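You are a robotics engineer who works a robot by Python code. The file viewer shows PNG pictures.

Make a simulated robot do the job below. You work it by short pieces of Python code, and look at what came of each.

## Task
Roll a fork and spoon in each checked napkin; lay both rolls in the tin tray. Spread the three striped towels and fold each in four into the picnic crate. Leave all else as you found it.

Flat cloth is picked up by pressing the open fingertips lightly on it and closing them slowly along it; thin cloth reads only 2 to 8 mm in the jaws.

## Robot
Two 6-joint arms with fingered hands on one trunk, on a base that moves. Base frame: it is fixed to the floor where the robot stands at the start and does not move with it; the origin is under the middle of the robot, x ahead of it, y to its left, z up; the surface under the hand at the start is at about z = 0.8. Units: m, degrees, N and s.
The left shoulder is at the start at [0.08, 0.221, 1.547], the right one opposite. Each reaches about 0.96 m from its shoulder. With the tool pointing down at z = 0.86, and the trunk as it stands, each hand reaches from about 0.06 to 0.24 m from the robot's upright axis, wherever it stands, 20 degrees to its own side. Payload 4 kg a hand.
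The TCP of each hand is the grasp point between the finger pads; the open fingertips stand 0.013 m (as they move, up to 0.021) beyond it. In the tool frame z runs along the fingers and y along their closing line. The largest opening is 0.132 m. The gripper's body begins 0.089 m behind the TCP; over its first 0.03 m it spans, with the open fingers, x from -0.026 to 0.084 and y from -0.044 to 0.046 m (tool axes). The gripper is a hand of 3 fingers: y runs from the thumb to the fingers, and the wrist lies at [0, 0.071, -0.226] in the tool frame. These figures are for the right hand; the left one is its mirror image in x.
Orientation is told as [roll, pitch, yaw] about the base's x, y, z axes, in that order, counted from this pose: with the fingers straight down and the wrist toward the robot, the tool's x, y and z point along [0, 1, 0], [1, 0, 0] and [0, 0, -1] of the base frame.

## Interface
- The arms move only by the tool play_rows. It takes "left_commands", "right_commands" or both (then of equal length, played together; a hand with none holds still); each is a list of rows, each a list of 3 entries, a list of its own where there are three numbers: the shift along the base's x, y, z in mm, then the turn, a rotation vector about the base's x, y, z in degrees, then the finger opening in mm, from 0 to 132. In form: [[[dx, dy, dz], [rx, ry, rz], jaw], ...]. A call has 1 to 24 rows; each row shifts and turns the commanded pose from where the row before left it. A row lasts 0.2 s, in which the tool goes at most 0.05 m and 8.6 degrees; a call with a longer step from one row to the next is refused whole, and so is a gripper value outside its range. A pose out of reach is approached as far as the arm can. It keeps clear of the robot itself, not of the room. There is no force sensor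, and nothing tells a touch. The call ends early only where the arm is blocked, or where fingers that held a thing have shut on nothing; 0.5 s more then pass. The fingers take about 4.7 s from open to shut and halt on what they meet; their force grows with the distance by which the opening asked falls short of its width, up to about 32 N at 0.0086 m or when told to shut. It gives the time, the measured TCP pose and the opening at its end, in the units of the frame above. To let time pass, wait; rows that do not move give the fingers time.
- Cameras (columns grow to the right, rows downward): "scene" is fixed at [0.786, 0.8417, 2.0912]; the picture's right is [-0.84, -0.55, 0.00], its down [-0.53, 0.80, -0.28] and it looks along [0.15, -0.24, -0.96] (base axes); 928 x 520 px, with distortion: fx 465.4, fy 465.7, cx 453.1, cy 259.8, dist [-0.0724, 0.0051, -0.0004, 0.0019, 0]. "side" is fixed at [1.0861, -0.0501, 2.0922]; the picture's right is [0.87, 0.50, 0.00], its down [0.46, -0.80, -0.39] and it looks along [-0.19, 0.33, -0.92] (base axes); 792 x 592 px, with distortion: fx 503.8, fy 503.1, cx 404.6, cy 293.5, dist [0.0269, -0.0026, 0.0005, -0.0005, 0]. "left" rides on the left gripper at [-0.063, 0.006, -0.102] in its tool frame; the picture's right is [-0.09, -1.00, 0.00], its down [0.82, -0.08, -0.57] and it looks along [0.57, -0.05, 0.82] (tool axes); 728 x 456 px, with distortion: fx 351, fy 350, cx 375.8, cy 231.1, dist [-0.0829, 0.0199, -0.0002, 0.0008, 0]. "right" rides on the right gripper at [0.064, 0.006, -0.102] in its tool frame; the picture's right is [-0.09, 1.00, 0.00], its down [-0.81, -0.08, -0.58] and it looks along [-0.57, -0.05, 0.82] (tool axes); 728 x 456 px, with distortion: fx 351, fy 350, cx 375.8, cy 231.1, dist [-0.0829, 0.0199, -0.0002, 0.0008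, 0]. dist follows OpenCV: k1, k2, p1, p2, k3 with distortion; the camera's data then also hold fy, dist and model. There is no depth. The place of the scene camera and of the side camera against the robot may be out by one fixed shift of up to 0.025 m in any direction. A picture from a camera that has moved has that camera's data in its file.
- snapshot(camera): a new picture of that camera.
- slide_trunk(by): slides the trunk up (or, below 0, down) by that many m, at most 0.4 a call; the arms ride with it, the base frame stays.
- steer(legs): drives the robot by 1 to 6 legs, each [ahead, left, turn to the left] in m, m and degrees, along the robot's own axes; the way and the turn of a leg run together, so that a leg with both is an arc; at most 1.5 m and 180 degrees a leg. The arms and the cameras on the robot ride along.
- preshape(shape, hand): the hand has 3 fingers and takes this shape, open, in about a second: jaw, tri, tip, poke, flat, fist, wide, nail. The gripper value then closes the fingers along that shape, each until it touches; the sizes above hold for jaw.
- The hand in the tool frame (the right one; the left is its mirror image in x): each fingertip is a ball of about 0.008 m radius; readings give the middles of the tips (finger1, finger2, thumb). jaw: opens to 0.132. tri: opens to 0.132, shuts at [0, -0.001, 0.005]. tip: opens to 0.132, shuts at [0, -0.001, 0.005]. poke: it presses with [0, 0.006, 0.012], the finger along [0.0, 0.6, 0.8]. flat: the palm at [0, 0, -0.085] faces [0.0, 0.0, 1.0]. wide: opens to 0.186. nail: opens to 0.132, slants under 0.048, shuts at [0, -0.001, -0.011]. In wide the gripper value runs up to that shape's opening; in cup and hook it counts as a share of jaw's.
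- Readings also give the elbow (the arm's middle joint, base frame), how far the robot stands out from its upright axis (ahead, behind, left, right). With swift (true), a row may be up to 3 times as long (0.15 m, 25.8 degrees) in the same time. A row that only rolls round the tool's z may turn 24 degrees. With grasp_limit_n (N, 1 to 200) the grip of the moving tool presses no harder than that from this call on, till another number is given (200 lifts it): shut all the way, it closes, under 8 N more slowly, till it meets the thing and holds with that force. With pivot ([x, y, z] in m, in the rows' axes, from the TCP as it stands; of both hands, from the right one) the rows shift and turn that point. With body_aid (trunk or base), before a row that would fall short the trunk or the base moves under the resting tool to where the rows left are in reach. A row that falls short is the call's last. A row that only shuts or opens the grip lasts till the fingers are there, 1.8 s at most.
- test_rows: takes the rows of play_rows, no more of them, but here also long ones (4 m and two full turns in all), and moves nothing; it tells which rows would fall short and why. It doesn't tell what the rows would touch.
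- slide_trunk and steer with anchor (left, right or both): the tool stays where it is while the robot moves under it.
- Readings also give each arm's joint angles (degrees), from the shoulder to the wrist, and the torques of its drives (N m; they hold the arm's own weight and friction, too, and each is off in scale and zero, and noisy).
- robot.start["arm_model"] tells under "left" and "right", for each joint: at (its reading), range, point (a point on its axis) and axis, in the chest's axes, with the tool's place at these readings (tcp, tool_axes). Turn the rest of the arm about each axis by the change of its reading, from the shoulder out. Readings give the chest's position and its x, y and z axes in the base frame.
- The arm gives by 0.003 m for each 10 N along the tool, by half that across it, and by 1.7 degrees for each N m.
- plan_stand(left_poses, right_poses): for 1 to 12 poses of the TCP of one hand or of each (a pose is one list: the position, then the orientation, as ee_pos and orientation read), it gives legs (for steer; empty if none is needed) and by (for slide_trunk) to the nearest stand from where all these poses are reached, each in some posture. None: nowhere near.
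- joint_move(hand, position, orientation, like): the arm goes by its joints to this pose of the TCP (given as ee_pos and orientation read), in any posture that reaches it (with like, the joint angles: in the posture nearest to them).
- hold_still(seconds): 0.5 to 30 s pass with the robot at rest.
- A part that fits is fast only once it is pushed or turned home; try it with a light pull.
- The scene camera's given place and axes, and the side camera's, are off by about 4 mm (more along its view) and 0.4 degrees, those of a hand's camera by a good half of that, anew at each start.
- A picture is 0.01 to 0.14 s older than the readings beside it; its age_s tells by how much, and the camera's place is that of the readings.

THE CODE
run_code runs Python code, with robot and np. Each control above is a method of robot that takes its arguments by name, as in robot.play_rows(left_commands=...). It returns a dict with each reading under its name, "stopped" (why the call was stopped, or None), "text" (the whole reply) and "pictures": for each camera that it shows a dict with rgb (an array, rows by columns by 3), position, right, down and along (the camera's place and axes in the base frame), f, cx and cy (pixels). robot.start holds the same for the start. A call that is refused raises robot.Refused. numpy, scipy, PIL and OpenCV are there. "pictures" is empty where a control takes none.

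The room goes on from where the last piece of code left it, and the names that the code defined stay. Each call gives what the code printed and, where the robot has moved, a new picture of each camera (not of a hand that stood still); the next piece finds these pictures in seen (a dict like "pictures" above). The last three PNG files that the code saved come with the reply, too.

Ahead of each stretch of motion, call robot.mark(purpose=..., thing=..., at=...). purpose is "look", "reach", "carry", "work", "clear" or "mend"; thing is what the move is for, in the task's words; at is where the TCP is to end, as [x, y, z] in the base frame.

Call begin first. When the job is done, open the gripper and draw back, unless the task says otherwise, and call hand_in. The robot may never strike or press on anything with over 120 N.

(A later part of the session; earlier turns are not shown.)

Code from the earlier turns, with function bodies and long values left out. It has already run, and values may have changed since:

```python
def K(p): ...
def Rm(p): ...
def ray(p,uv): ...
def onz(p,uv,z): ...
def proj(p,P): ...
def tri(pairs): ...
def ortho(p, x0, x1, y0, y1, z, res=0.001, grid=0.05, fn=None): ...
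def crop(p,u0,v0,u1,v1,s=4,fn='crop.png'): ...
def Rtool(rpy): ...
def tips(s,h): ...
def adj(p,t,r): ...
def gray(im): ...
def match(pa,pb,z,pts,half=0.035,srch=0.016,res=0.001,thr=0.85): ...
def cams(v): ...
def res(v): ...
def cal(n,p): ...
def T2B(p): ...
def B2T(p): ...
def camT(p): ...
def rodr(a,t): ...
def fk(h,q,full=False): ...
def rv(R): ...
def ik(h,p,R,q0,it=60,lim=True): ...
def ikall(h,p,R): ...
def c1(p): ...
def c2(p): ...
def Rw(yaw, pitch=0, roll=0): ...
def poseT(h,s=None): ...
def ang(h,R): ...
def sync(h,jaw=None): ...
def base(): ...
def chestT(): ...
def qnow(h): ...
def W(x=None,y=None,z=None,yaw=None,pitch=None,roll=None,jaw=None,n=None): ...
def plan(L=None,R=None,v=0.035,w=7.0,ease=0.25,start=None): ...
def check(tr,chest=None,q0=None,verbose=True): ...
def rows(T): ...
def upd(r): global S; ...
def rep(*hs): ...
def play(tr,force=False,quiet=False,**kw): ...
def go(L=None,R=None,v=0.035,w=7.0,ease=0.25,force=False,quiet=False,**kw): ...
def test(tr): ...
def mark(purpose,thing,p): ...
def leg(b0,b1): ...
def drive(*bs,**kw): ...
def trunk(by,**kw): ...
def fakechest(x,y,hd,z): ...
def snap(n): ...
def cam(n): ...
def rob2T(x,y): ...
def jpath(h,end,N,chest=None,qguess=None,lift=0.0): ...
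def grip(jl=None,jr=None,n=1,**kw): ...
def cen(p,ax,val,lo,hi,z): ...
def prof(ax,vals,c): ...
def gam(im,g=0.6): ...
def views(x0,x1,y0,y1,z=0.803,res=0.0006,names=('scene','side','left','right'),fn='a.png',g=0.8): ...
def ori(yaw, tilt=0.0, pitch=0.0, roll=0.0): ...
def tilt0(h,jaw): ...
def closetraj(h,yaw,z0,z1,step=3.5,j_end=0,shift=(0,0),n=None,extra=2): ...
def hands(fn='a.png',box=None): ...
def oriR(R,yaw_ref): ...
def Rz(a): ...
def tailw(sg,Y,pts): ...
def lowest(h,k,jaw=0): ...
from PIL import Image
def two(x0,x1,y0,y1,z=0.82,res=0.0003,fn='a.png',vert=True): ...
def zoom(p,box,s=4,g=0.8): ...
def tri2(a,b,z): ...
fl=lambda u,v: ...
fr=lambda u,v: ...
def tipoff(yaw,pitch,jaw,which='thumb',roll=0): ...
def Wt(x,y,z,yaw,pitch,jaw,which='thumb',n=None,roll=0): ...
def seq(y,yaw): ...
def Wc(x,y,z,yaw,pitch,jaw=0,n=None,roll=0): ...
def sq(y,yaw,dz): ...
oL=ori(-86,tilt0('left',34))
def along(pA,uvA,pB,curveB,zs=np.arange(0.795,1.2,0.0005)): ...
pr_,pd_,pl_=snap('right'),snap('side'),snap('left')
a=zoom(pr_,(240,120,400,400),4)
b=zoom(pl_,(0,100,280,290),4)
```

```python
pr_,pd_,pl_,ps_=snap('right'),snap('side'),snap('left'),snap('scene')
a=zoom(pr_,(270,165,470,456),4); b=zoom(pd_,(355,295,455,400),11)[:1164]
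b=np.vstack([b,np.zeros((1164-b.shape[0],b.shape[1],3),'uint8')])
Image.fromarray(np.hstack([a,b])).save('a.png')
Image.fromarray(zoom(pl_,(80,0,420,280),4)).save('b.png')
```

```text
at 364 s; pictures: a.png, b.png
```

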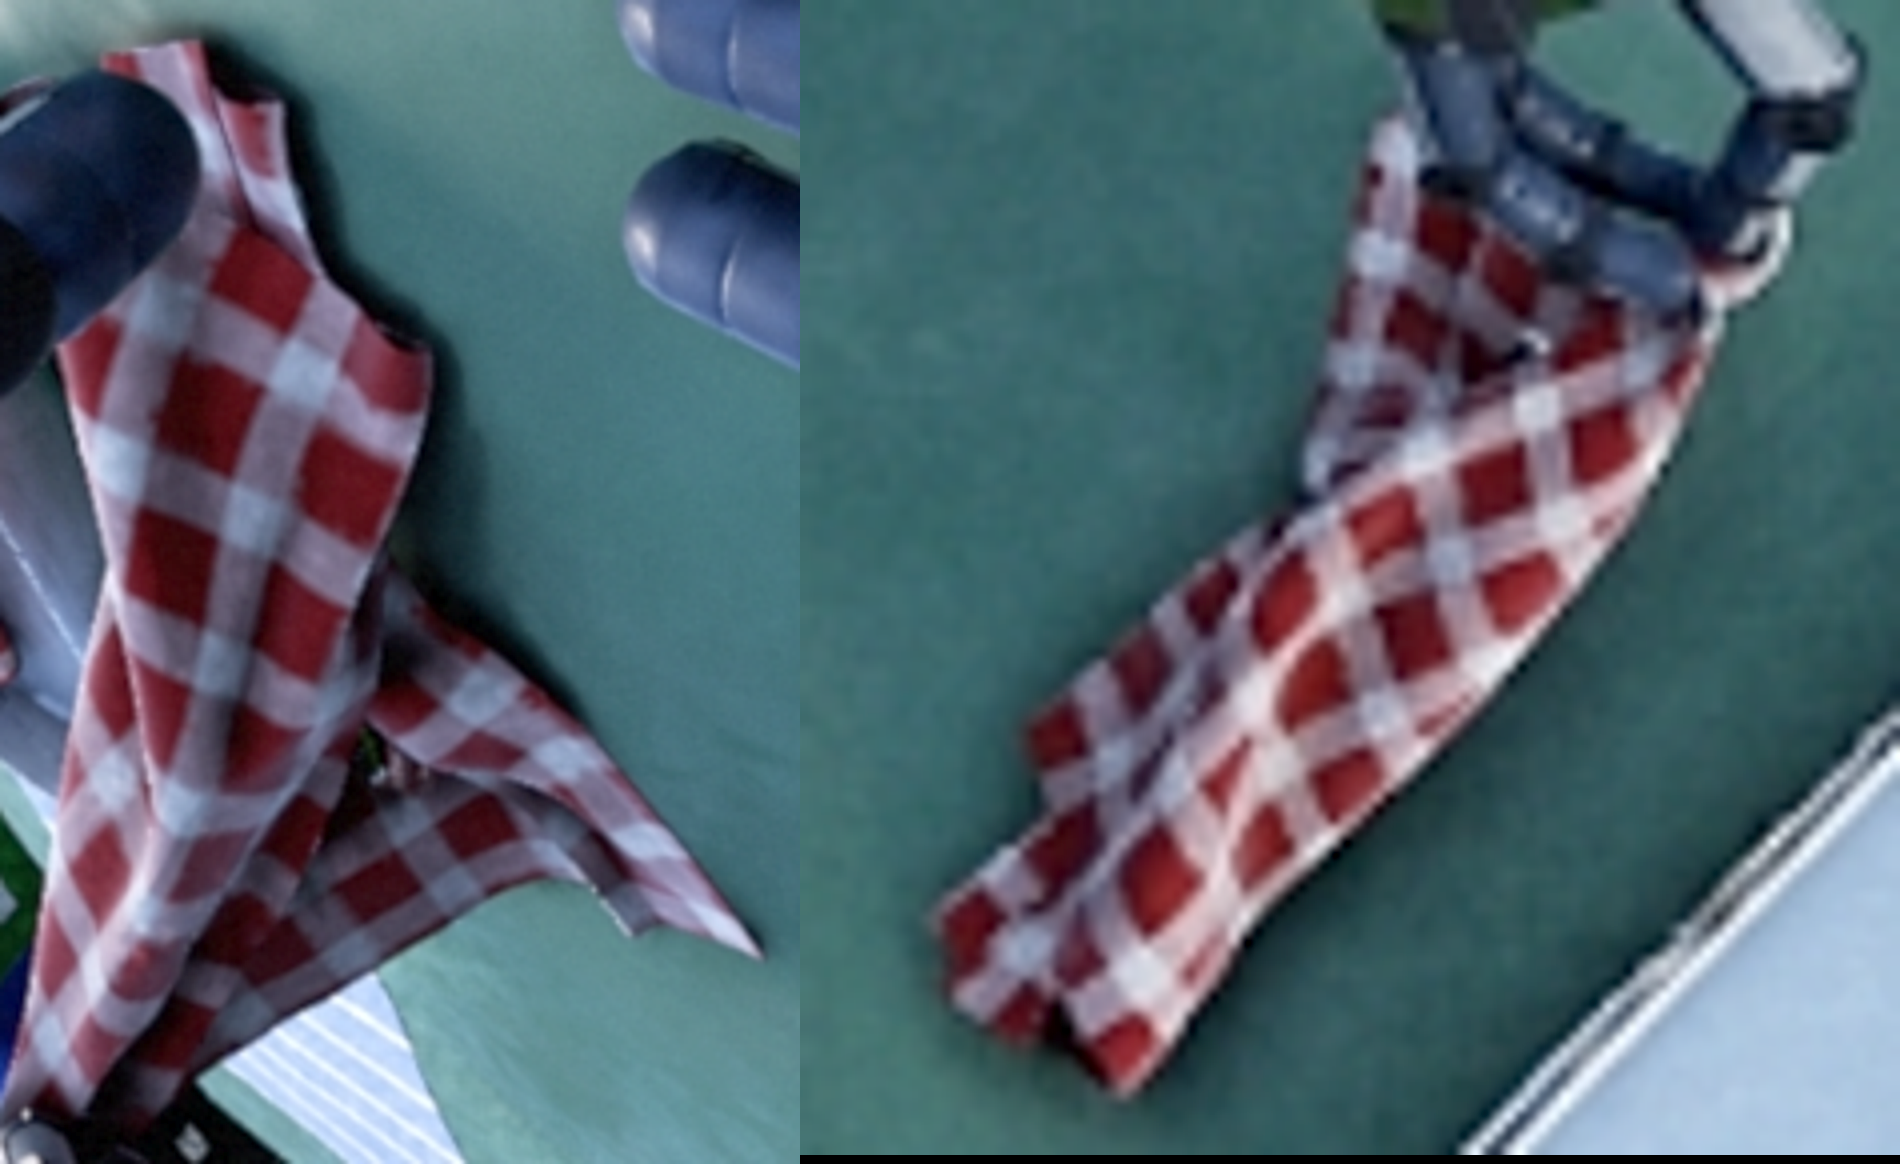

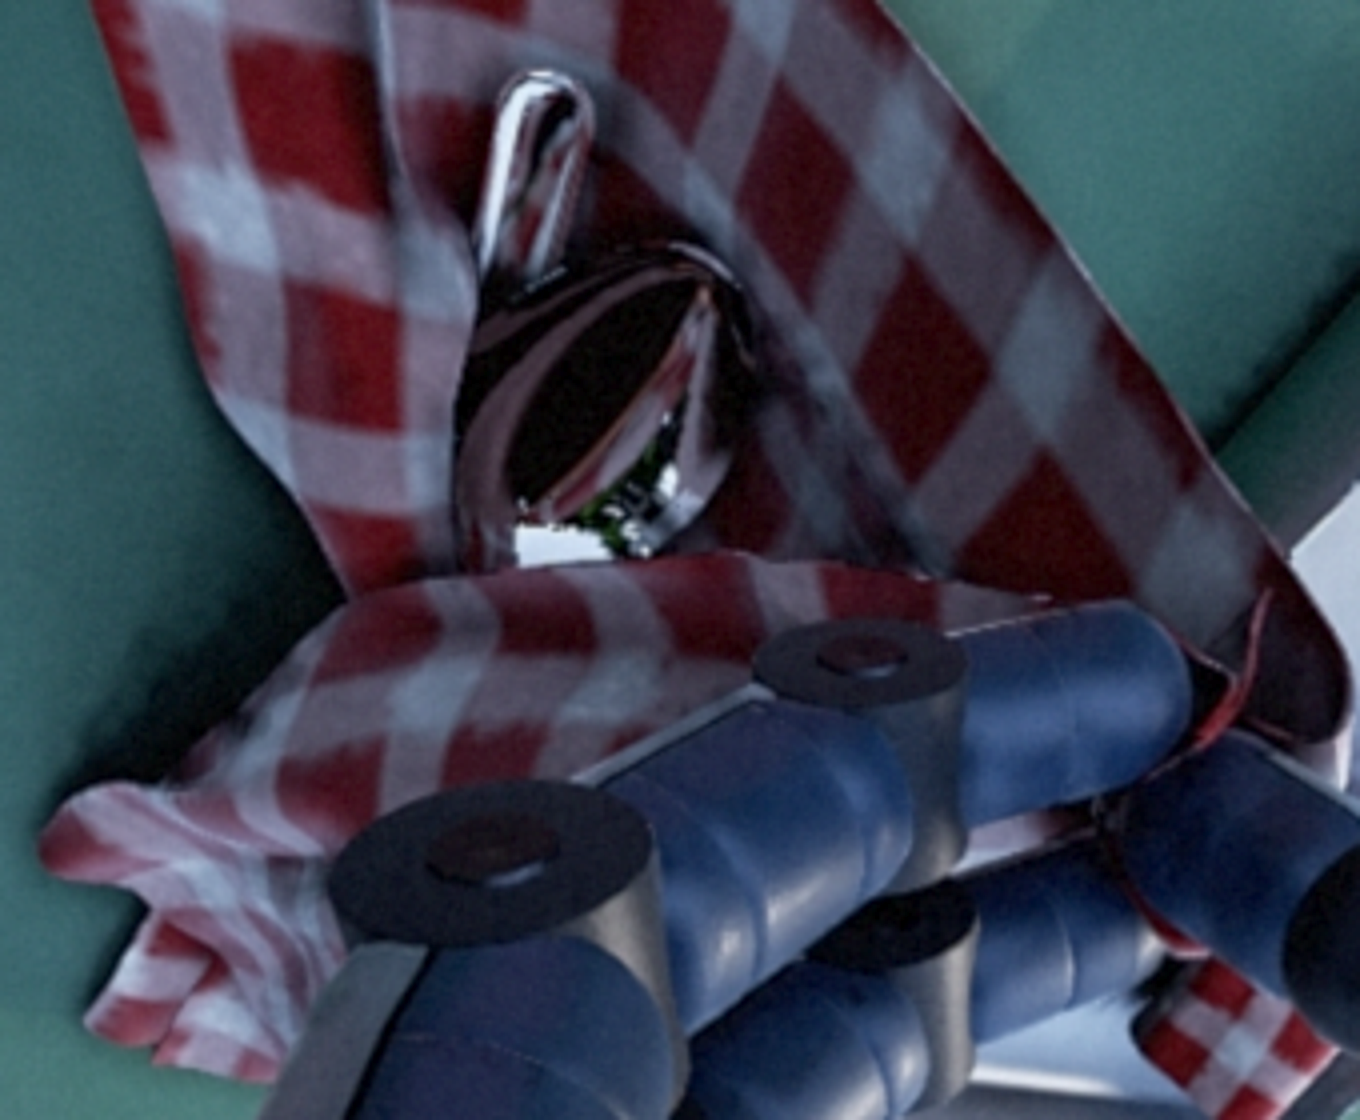

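```python
fr=lambda u,v:(270+u/4-0.5,165+v/4-0.5); fd=lambda u,v:(355+(u-800)/11-0.5,295+v/11-0.5); fl=lambda u,v:(80+u/4-0.5,v/4-0.5)
print(tri([(pr_,fr(430,350)),(pd_,fd(1028,735)),(pl_,fl(40,855))]))
curve=[fr(*q) for q in ((430,350),(428,410),(410,480),(385,550),(378,640),(375,700),(345,790),(310,870),(260,940))]
for q in ((1028,735),(1090,668),(1160,600),(1230,540),(1310,500),(1400,440),(1480,400),(1560,365)):
    print(q,along(pd_,fd(*q),pr_,curve,np.arange(0.795,0.92,0.0005)))
curve=[fl(*q) for q in ((40,855),(95,785),(170,780),(260,690),(345,600),(480,570),(730,550),(950,585))]
for q in ((1090,668),(1160,600),(1230,540),(1310,500),(1400,440),(1480,400),(1560,365)):
    print('L',q,along(pd_,fd(*q),pl_,curve,np.arange(0.795,0.92,0.0005)))
```

```text
(array([0.75810328, 0.43425112, 0.80443511]), [0.0004886674454834809, 0.000372336003769546, 0.000755355182345694])
(1028, 735) [0.3854 0.7576 0.4342 0.804 ]
(1090, 668) [0.0556 0.7589 0.4541 0.815 ]
(1160, 600) [0.1173 0.7621 0.4748 0.829 ]
(1230, 540) [0.0375 0.7649 0.4953 0.8355]
(1310, 500) [0.148  0.7721 0.5148 0.8385]
(1400, 440) [0.0873 0.7794 0.5373 0.8505]
(1480, 400) [0.031  0.7876 0.5554 0.8585]
(1560, 365) [0.053  0.7971 0.5718 0.869 ]
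L (1090, 668) [0.0196 0.7588 0.4542 0.8145]
L (1160, 600) [0.1011 0.7614 0.4753 0.826 ]
L (1230, 540) [0.2478 0.7654 0.4949 0.8375]
L (1310, 500) [1.000e-04 7.715e-01 5.153e-01 8.360e-01]
L (1400, 440) [0.0851 0.7782 0.5386 0.845 ]
L (1480, 400) [0.4365 0.7873 0.5558 0.857 ]
L (1560, 365) [0.3806 0.797  0.5719 0.8685]
at 364 s; pictures: none, as the robot has not moved
```

```python
import cv2
def toolray(uv):
    K=np.array([[351,0,375.8],[0,350,231.1],[0,0,1]]); d=np.array([-0.0829,0.0199,-0.0002,0.0008,0])
    x,y=cv2.undistortPoints(np.array([[uv]],float),K,d).ravel()
    return np.array([0.064,0.006,-0.102]), x*np.array([-0.09,1,0])+y*np.array([-0.81,-0.08,-0.58])+np.array([-0.57,-0.05,0.82])
def onx(uv,x):
    o,d=toolray(uv); return np.round(o+d*(x-o[0])/d[0],4)
for nm,ball,k1,k2,tb,tk1,tk2 in (('jaw36',(450,165),(511,159),(601,217),(296,207),(252,238),(147,290)),('jaw0',(385,170),(440,161),(525,211),(358,205),(315,228),(215,270)),('jaw55',(478,163),(538,158),(630,219),(270,208),(232,238),(127,295))):
    print(nm,'ball',onx(ball,0.012),'k1',onx(k1,0.0215),'k2',onx(k2,0.023),'| thumb',onx(tb,0),onx(tk1,0.0),onx(tk2,0.012))
```

```text
jaw36 ball [0.012  0.0272 0.0091] k1 [ 0.0215  0.0409 -0.0102] k2 [ 0.023   0.0483 -0.0439] | thumb [ 0.     -0.0294  0.0096] [ 0.     -0.0412 -0.0086] [ 0.012  -0.0532 -0.0446]
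jaw0 ball [0.012  0.0048 0.0093] k1 [ 0.0215  0.0211 -0.008 ] k2 [ 0.023   0.0342 -0.0397] | thumb [ 0.     -0.006   0.0074] [ 0.     -0.0201 -0.0055] [ 0.012  -0.0381 -0.0387]
jaw55 ball [0.012  0.0369 0.009 ] k1 [ 0.0215  0.0484 -0.0108] k2 [ 0.023   0.0536 -0.0454] | thumb [ 0.     -0.0397  0.0104] [ 0.     -0.0485 -0.0077] [ 0.012  -0.0577 -0.0459]
at 364 s; pictures: none, as the robot has not moved
```

```python
mark('mend','loose napkin roll (take the flap edge with the second hand)',(0.776,0.479,0.838))
R=[Wt(0.705,0.44,0.825,176,-44,48,'f'),Wt(0.740,0.479,0.8118,178,-45,48,'f'),Wt(0.773,0.480,0.8115,178,-45,48,'f',n=3),Wt(0.773,0.479,0.826,178,-45,48,'f',n=2)]
go(R=R,v=0.025)
rep()
hands('h.png')
```

```text
right 13 rows err 0.0001 margin [68.0, 46.0, 33.0, 77.0, 74.0, 61.0] maxstep 6.0 end [-36.0, 2.0, 86.0, -83.0, -37.0, -93.0]
left T [0.8104, 0.5998, 0.9348] [-144.7, -29.9, 0.1] err mm [0.4, -0.2, -0.2] grip 0.0023 tips [[-0.0119, 0.0056, 0.0042], [0.0121, 0.0047, 0.0044], [-0.0001, -0.0058, 0.0018]] q [-19.0, 5.0, 107.0, -45.0, -62.0, -116.0] tau [1.5, 10.65, 0.02, 6.77, -0.38, 0.79, 0.11]
right T [0.7927, 0.478, 0.8525] [177.9, -45.1, 0.1] err mm [0.6, 0.1, 0.4] grip 0.0464 tips [[0.0123, 0.0323, 0.004], [-0.012, 0.031, 0.005], [-0.0002, -0.0326, 0.0039]] q [-36.0, 2.0, 87.0, -84.0, -38.0, -93.0] tau [-1.1, 2.1, 0.42, 9.82, -0.43, 0.21, -0.49]
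base [0.1865, 0.472, -0.2] chest z 1.3799 t 367.3
at 369 s; pictures: scene, right, side, h.png
```

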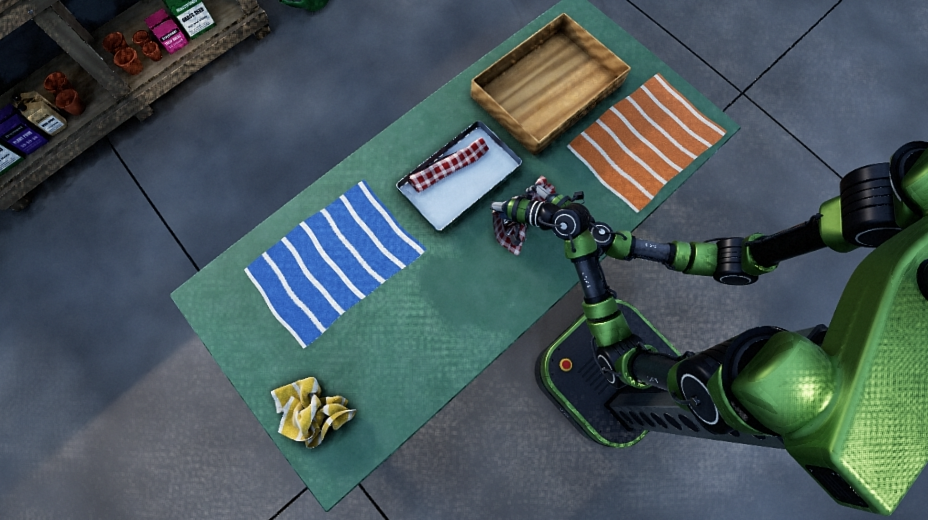

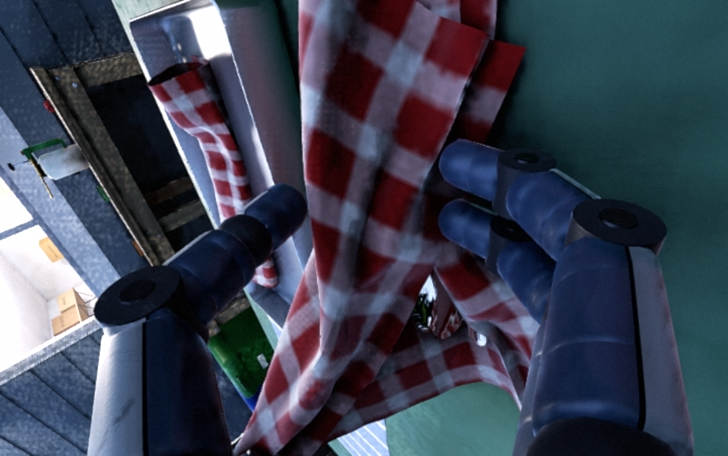

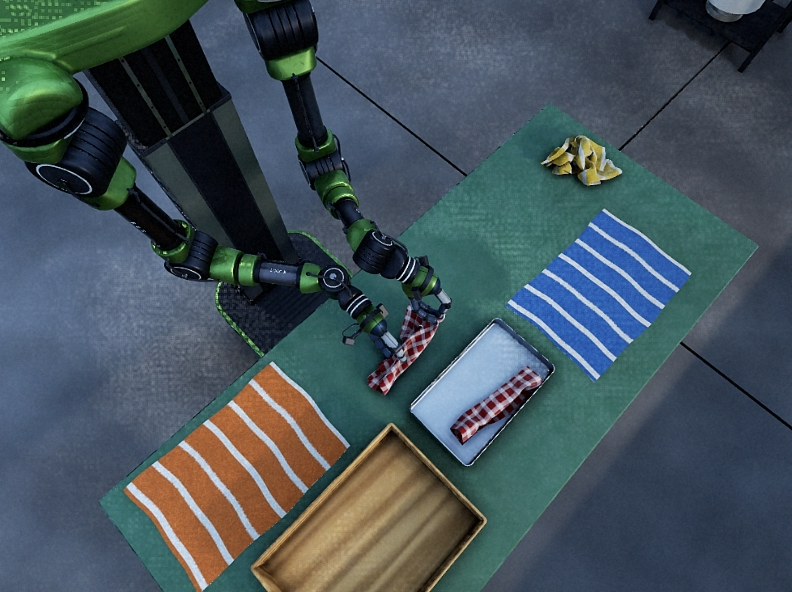

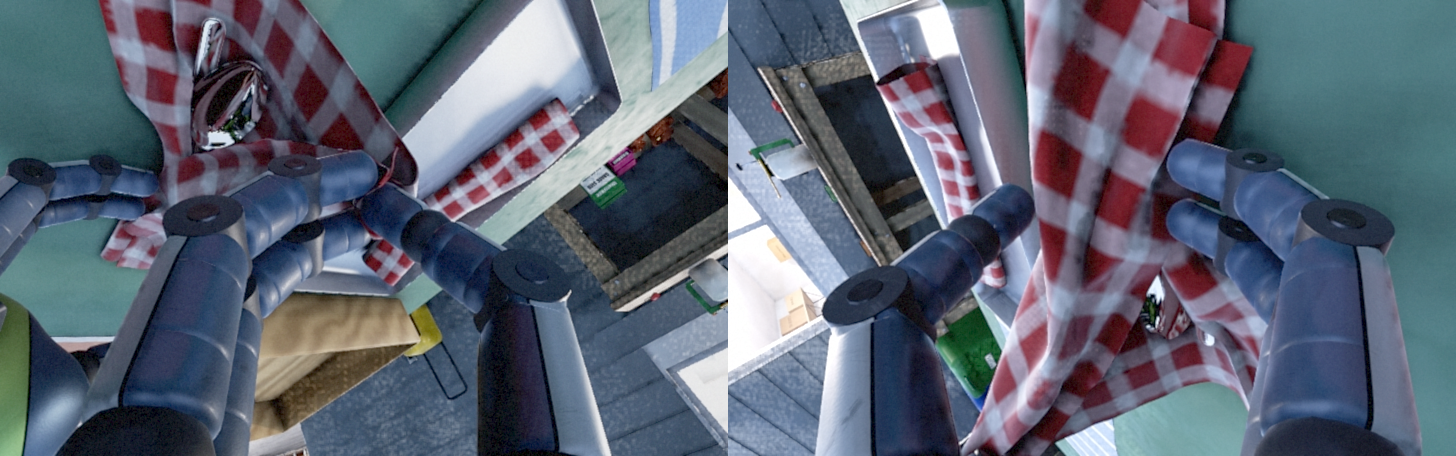

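```python
pr_,pl_,pd_=snap('right'),snap('left'),snap('side')
a=zoom(pr_,(340,0,560,300),4,0.6); b=zoom(pl_,(60,100,260,300),4,0.6); c=zoom(pd_,(355,325,435,365),10)
Image.fromarray(np.hstack([a,np.vstack([b,c])])).save('a.png')
```

```text
at 369 s; pictures: a.png
```

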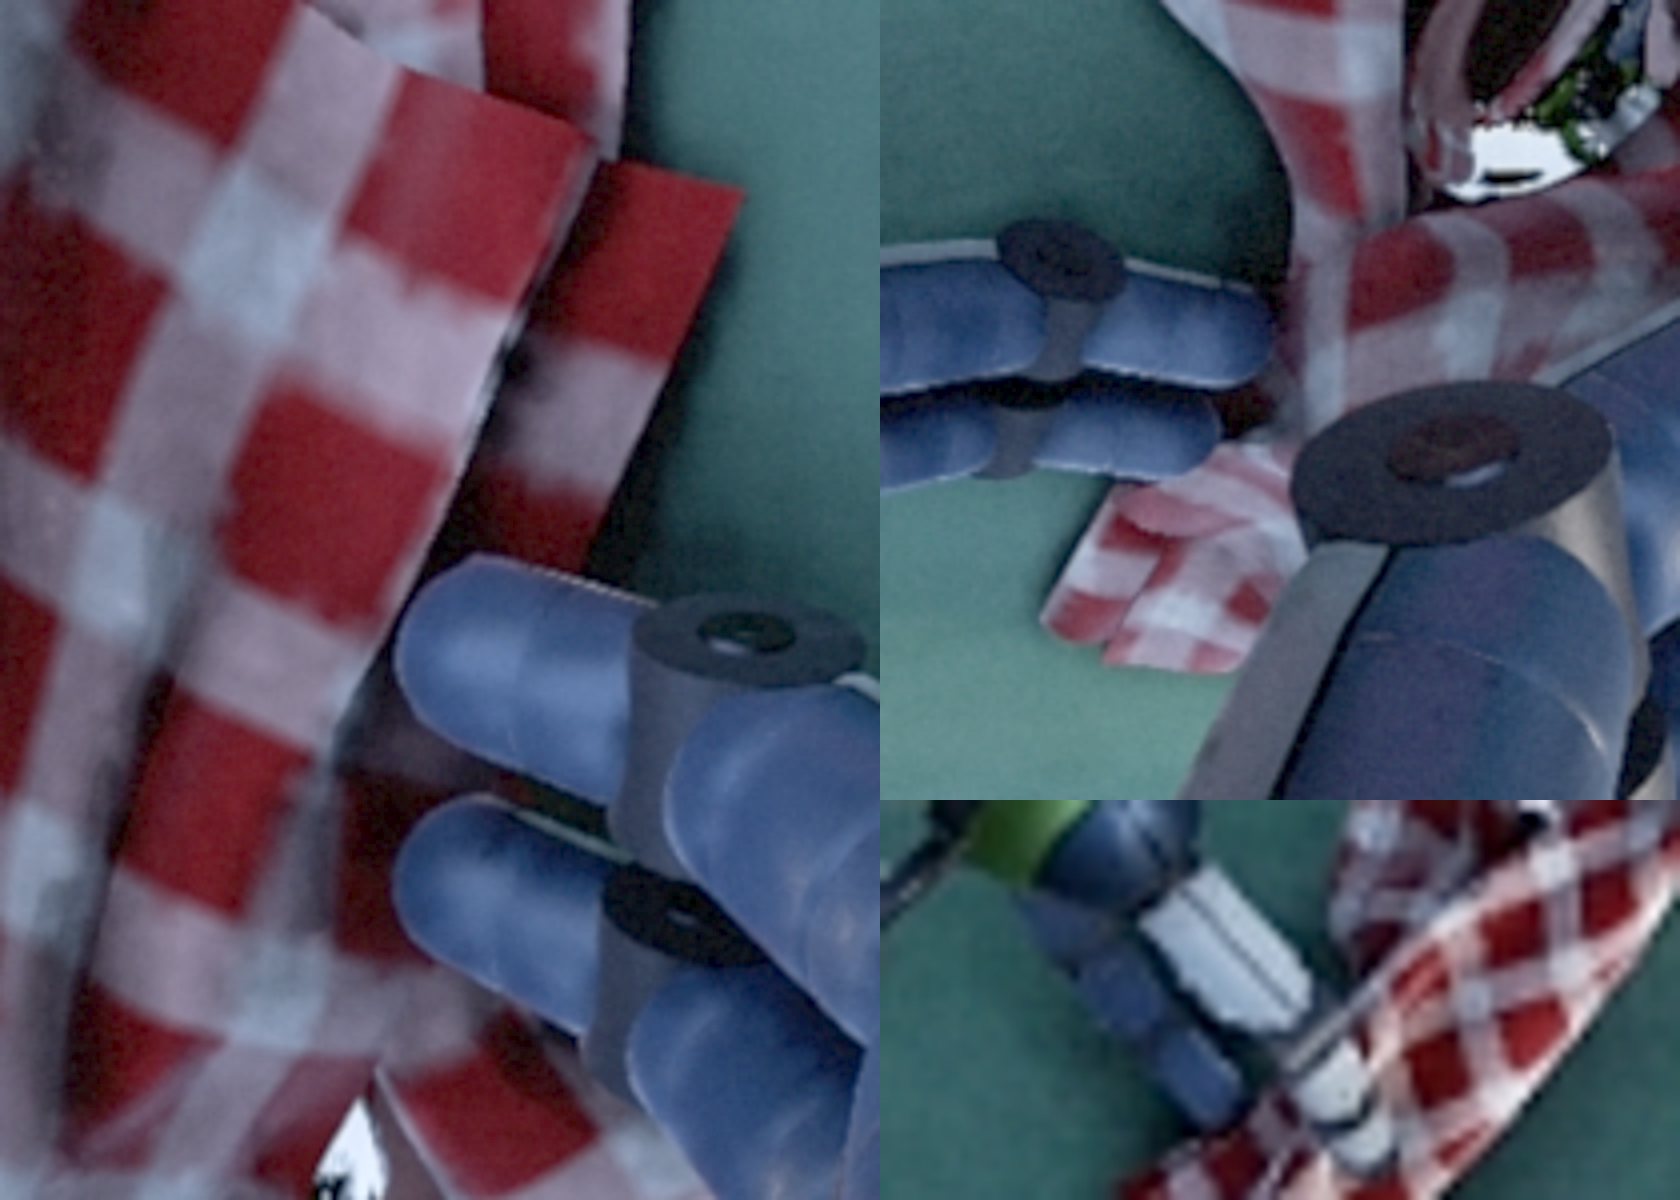

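```python
R=[Wt(0.777,0.478,0.824,178,-45,30,'f',n=3),W(0.788,0.477,0.840,178,-45,0,10,n=4),W(0.783,0.476,0.838,178,-45,0,0,n=3),W(jaw=0,n=1)]
go(R=R,ease=0,quiet=True,grasp_limit_n=13)
rep()
go(R=[W(0.787,0.468,0.875,178,-42,0,0,n=4)],quiet=True)
rep()
hands('h.png')
```

```text
left T [0.8103, 0.5997, 0.9348] [-144.7, -29.9, 0.1] err mm [0.3, -0.3, -0.2] grip 0.0023 tips [[-0.0119, 0.0056, 0.0042], [0.0121, 0.0047, 0.0044], [-0.0001, -0.0058, 0.0018]] q [-19.0, 5.0, 107.0, -45.0, -62.0, -116.0] tau [1.98, 10.3, -0.02, 7.28, -0.51, 0.71, 0.18]
right T [0.7836, 0.476, 0.8381] [177.8, -45.2, -0.0] err mm [0.6, 0.0, 0.1] grip 0.0059 tips [[0.0127, 0.007, 0.0026], [-0.0117, 0.0066, 0.0019], [0.0004, -0.0049, 0.0005]] q [-37.0, 1.0, 86.0, -87.0, -38.0, -89.0] tau [-0.41, 2.08, 1.02, 10.31, -0.44, 0.1, -0.41]
base [0.1865, 0.472, -0.2] chest z 1.3799 t 371.3
left T [0.8104, 0.5998, 0.9349] [-144.8, -30.0, 0.0] err mm [0.4, -0.2, -0.1] grip 0.0023 tips [[-0.0119, 0.0056, 0.0042], [0.0121, 0.0047, 0.0044], [-0.0001, -0.0058, 0.0018]] q [-19.0, 5.0, 107.0, -45.0, -62.0, -116.0] tau [1.25, 11.01, 0.15, 6.76, -0.38, 0.78, 0.18]
right T [0.7869, 0.4684, 0.8744] [177.9, -41.9, -0.3] err mm [-0.1, 0.4, -0.6] grip 0.0035 tips [[0.0125, 0.0069, 0.0042], [-0.0118, 0.0071, 0.0046], [0.0004, -0.0049, 0.0005]] q [-35.0, 0.0, 94.0, -71.0, -39.0, -107.0] tau [-0.88, 2.21, 1.55, 10.48, -0.36, 0.29, -0.46]
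base [0.1865, 0.472, -0.2] chest z 1.3799 t 373.2
at 373 s; pictures: scene, right, side, h.png
```

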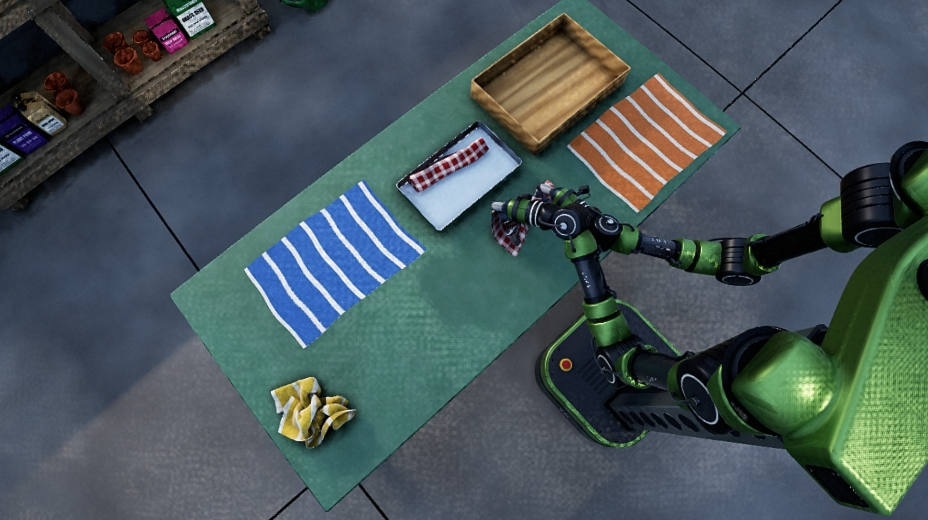

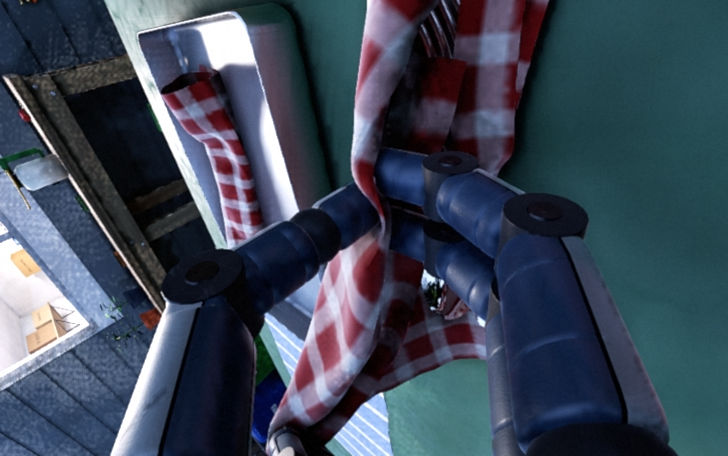

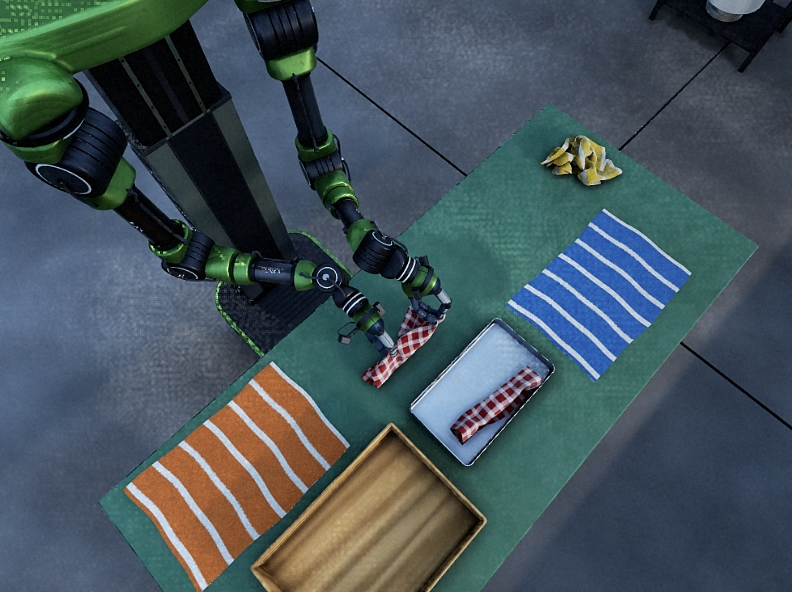

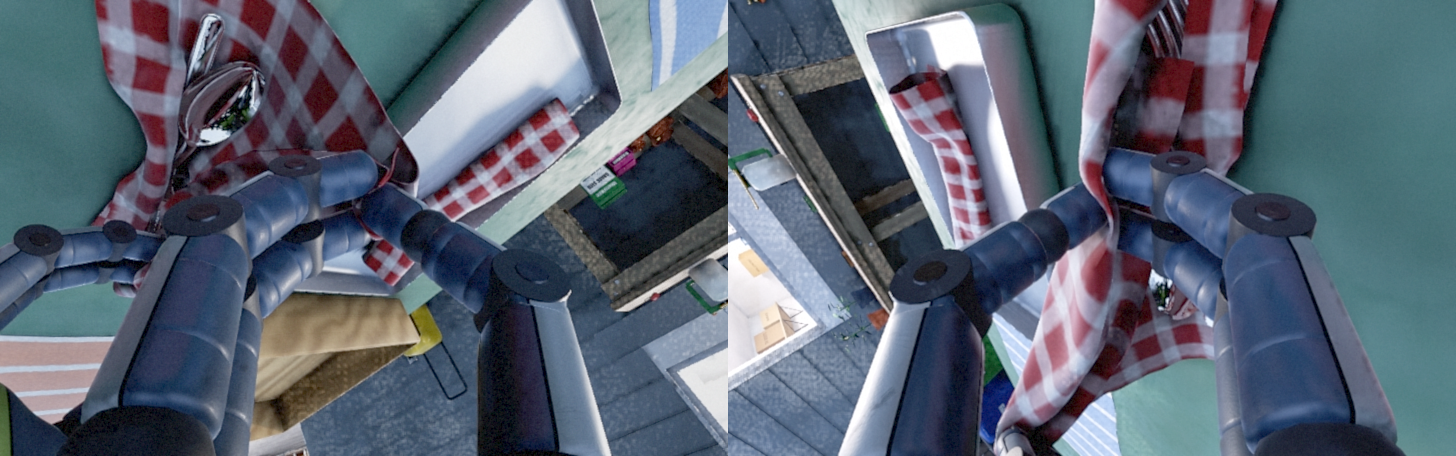

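```python
mark('mend','checked napkin (open it flat)',(0.93,0.52,0.86))
go([W(0.815,0.603,0.934,-152,-28,0,0,n=5)],[W(0.812,0.447,0.910,178,-30,0,0,n=5)])
rep()
hands('h.png')
two(0.68,0.90,0.34,0.66,0.805,0.0004,vert=False)
```

```text
left 6 rows err 0.0001 margin [88.0, 71.0, 41.0, 119.0, 54.0, 47.0] maxstep 2.0 end [-17.0, 6.0, 106.0, -40.0, -58.0, -125.0]
right 6 rows err 0.0000 margin [72.0, 67.0, 48.0, 93.0, 69.0, 34.0] maxstep 7.0 end [-28.0, 7.0, 99.0, -40.0, -46.0, -138.0]
arm gap (axes) 0.126
left T [0.8156, 0.6032, 0.9337] [-152.2, -27.9, -0.1] err mm [0.6, 0.2, -0.3] grip 0.0023 tips [[-0.0119, 0.0056, 0.0042], [0.0121, 0.0047, 0.0044], [-0.0001, -0.0058, 0.0018]] q [-17.0, 6.0, 107.0, -40.0, -59.0, -126.0] tau [1.6, 10.73, 0.05, 6.98, -0.58, 0.67, 0.11]
right T [0.8122, 0.4476, 0.91] [177.9, -30.2, -0.1] err mm [0.2, 0.6, 0.0] grip 0.0035 tips [[0.0125, 0.0069, 0.0042], [-0.0118, 0.0071, 0.0046], [0.0004, -0.0049, 0.0005]] q [-29.0, 7.0, 100.0, -41.0, -46.0, -137.0] tau [0.2, 5.12, 2.18, 8.9, -0.43, 0.75, -0.37]
base [0.1865, 0.472, -0.2] chest z 1.3799 t 375.2
at 376 s; pictures: scene, right, left, side, h.png, a.png
```

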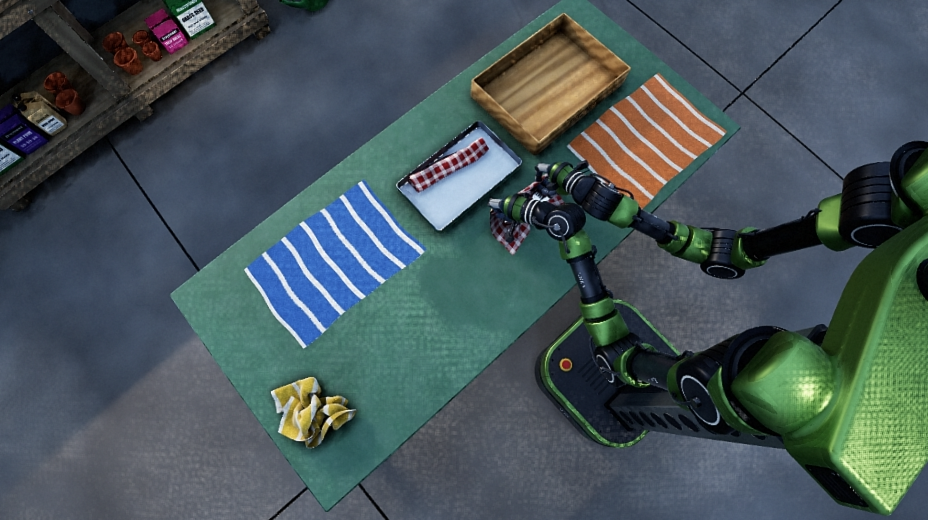

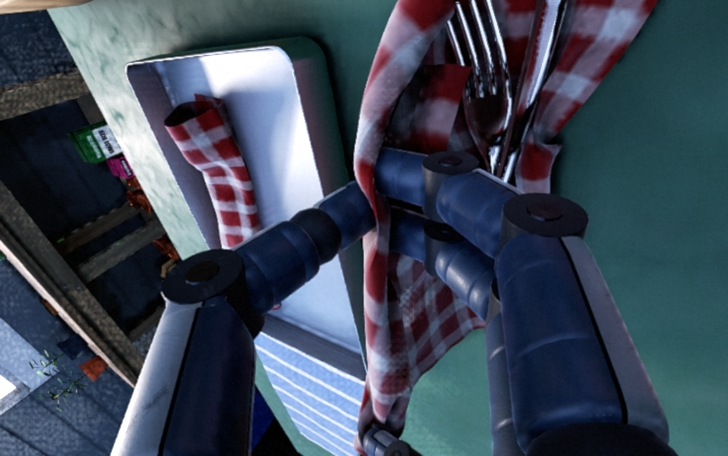

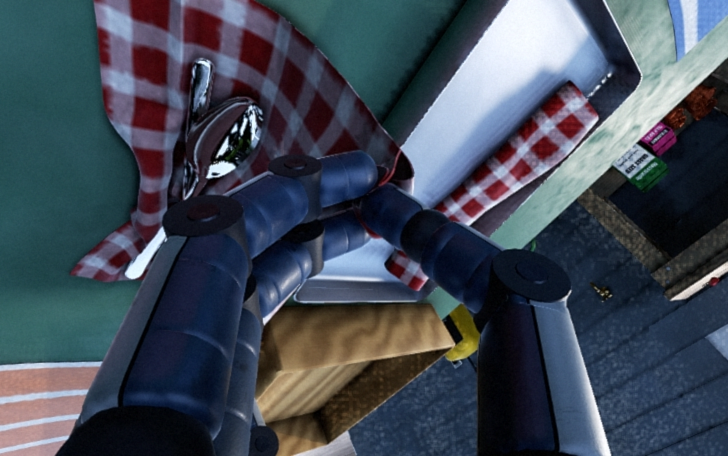

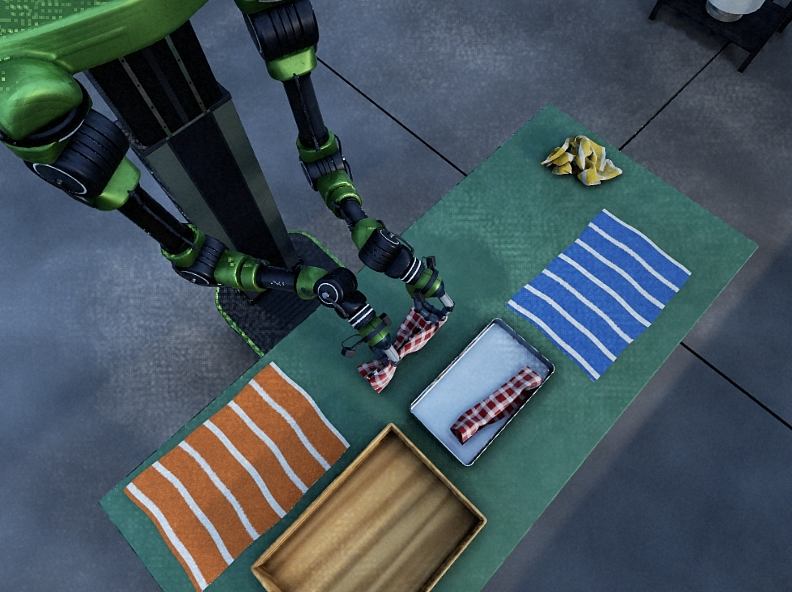

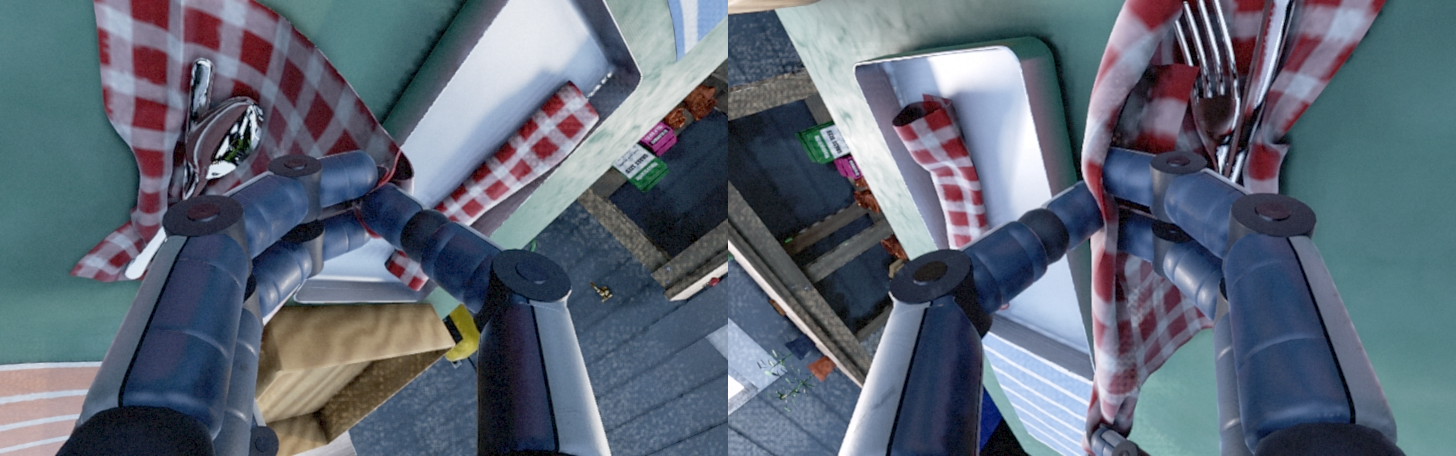

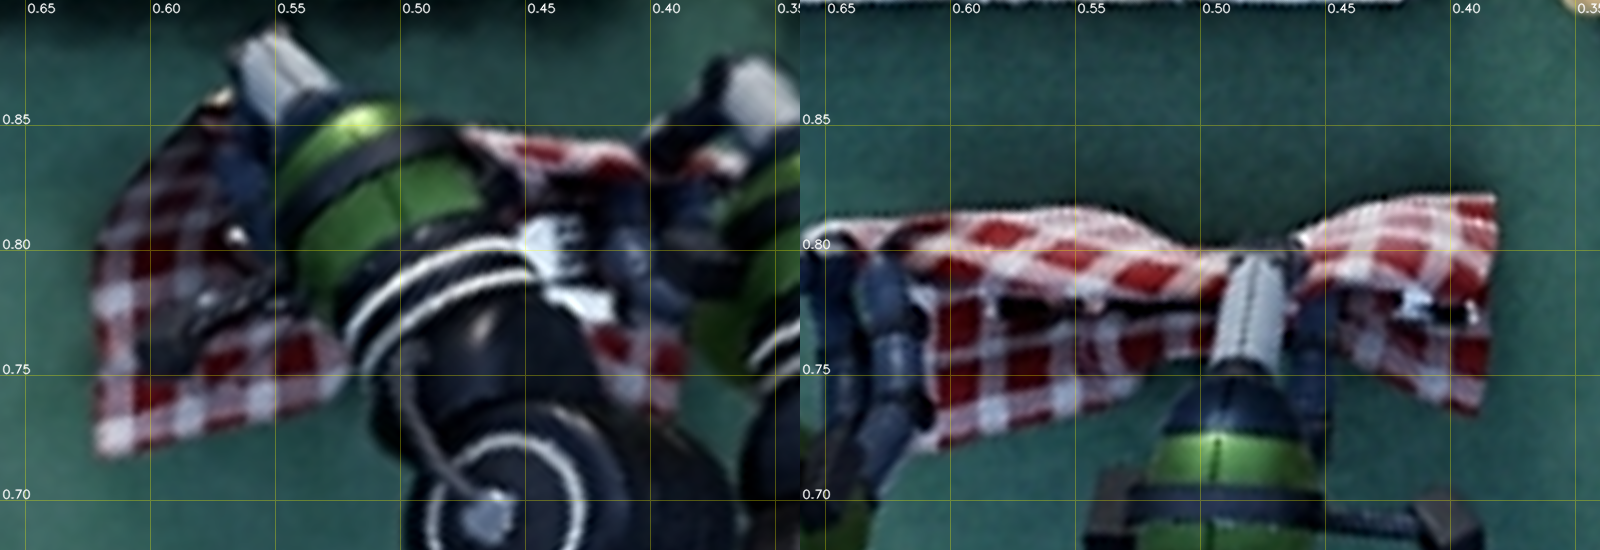

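```python
L=[W(0.865,0.608,0.912,-150,-18,0,0),W(0.905,0.612,0.872,-146,-4,0,0),W(0.918,0.613,0.856,-144,0,0,0,n=1)]
R=[W(0.856,0.446,0.893,178,-14,0,0),W(0.886,0.445,0.862,178,4,0,0),W(0.896,0.445,0.850,178,10,0,0,n=1)]
go(L,R,v=0.022)
go([W(jaw=26,n=3),W(jaw=28,n=1),W(0.925,0.615,0.885,-148,0,0,34,n=2),W(0.83,0.625,0.91,-165,0,0,42,n=4),W(0.735,0.625,0.895,-172,4,0,46,n=4)],
   [W(jaw=26,n=3),W(jaw=28,n=1),W(0.915,0.443,0.878,178,6,0,34,n=2),W(0.83,0.42,0.91,176,0,0,42,n=4),W(0.735,0.39,0.895,174,4,0,46,n=4)],ease=0.1)
rep()
ims=[ortho(snap(n),0.69,0.98,0.34,0.67,0.803,0.0004) for n in ('left','right','scene','side')]
Image.fromarray(np.vstack([np.hstack(ims[:2]),np.hstack(ims[2:])])).save('a.png')
```

```text
left 7 rows err 0.0001 margin [90.0, 72.0, 41.0, 124.0, 49.0, 42.0] maxstep 12.0 end [-11.0, 39.0, 52.0, -31.0, -65.0, -126.0]
right 7 rows err 0.0001 margin [79.0, 73.0, 38.0, 124.0, 54.0, 16.0] maxstep 14.0 end [-18.0, 46.0, 40.0, -12.0, -58.0, -156.0]
arm gap (axes) 0.124
left 15 rows err 0.0000 margin [96.0, 75.0, 41.0, 133.0, 34.0, 9.0] maxstep 10.0 end [-10.0, 9.0, 106.0, -11.0, -81.0, -163.0]
right 15 rows err 0.0001 margin [87.0, 78.0, 39.0, 148.0, 34.0, 15.0] maxstep 11.0 end [-20.0, 12.0, 102.0, -15.0, -81.0, -157.0]
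arm gap (axes) 0.124
left T [0.7358, 0.6253, 0.8945] [-172.2, 4.2, -0.1] err mm [0.8, 0.3, -0.5] grip 0.0445 tips [[-0.0118, 0.0295, 0.005], [0.0125, 0.0306, 0.0046], [0.0004, -0.0321, 0.003]] q [-10.0, 9.0, 106.0, -11.0, -81.0, -164.0] tau [0.98, 11.5, -0.23, 6.01, -0.11, 0.55, 0.08]
right T [0.7355, 0.3909, 0.8945] [173.9, 3.6, -0.1] err mm [0.5, 0.9, -0.5] grip 0.0449 tips [[0.0122, 0.0307, 0.0052], [-0.0115, 0.03, 0.0048], [0.0, -0.0307, 0.0041]] q [-20.0, 11.0, 103.0, -16.0, -81.0, -156.0] tau [-0.84, 4.85, 1.05, 9.32, -0.14, 0.44, -0.38]
base [0.1865, 0.472, -0.2] chest z 1.3799 t 382.9
at 383 s; pictures: scene, right, left, side, a.png
```

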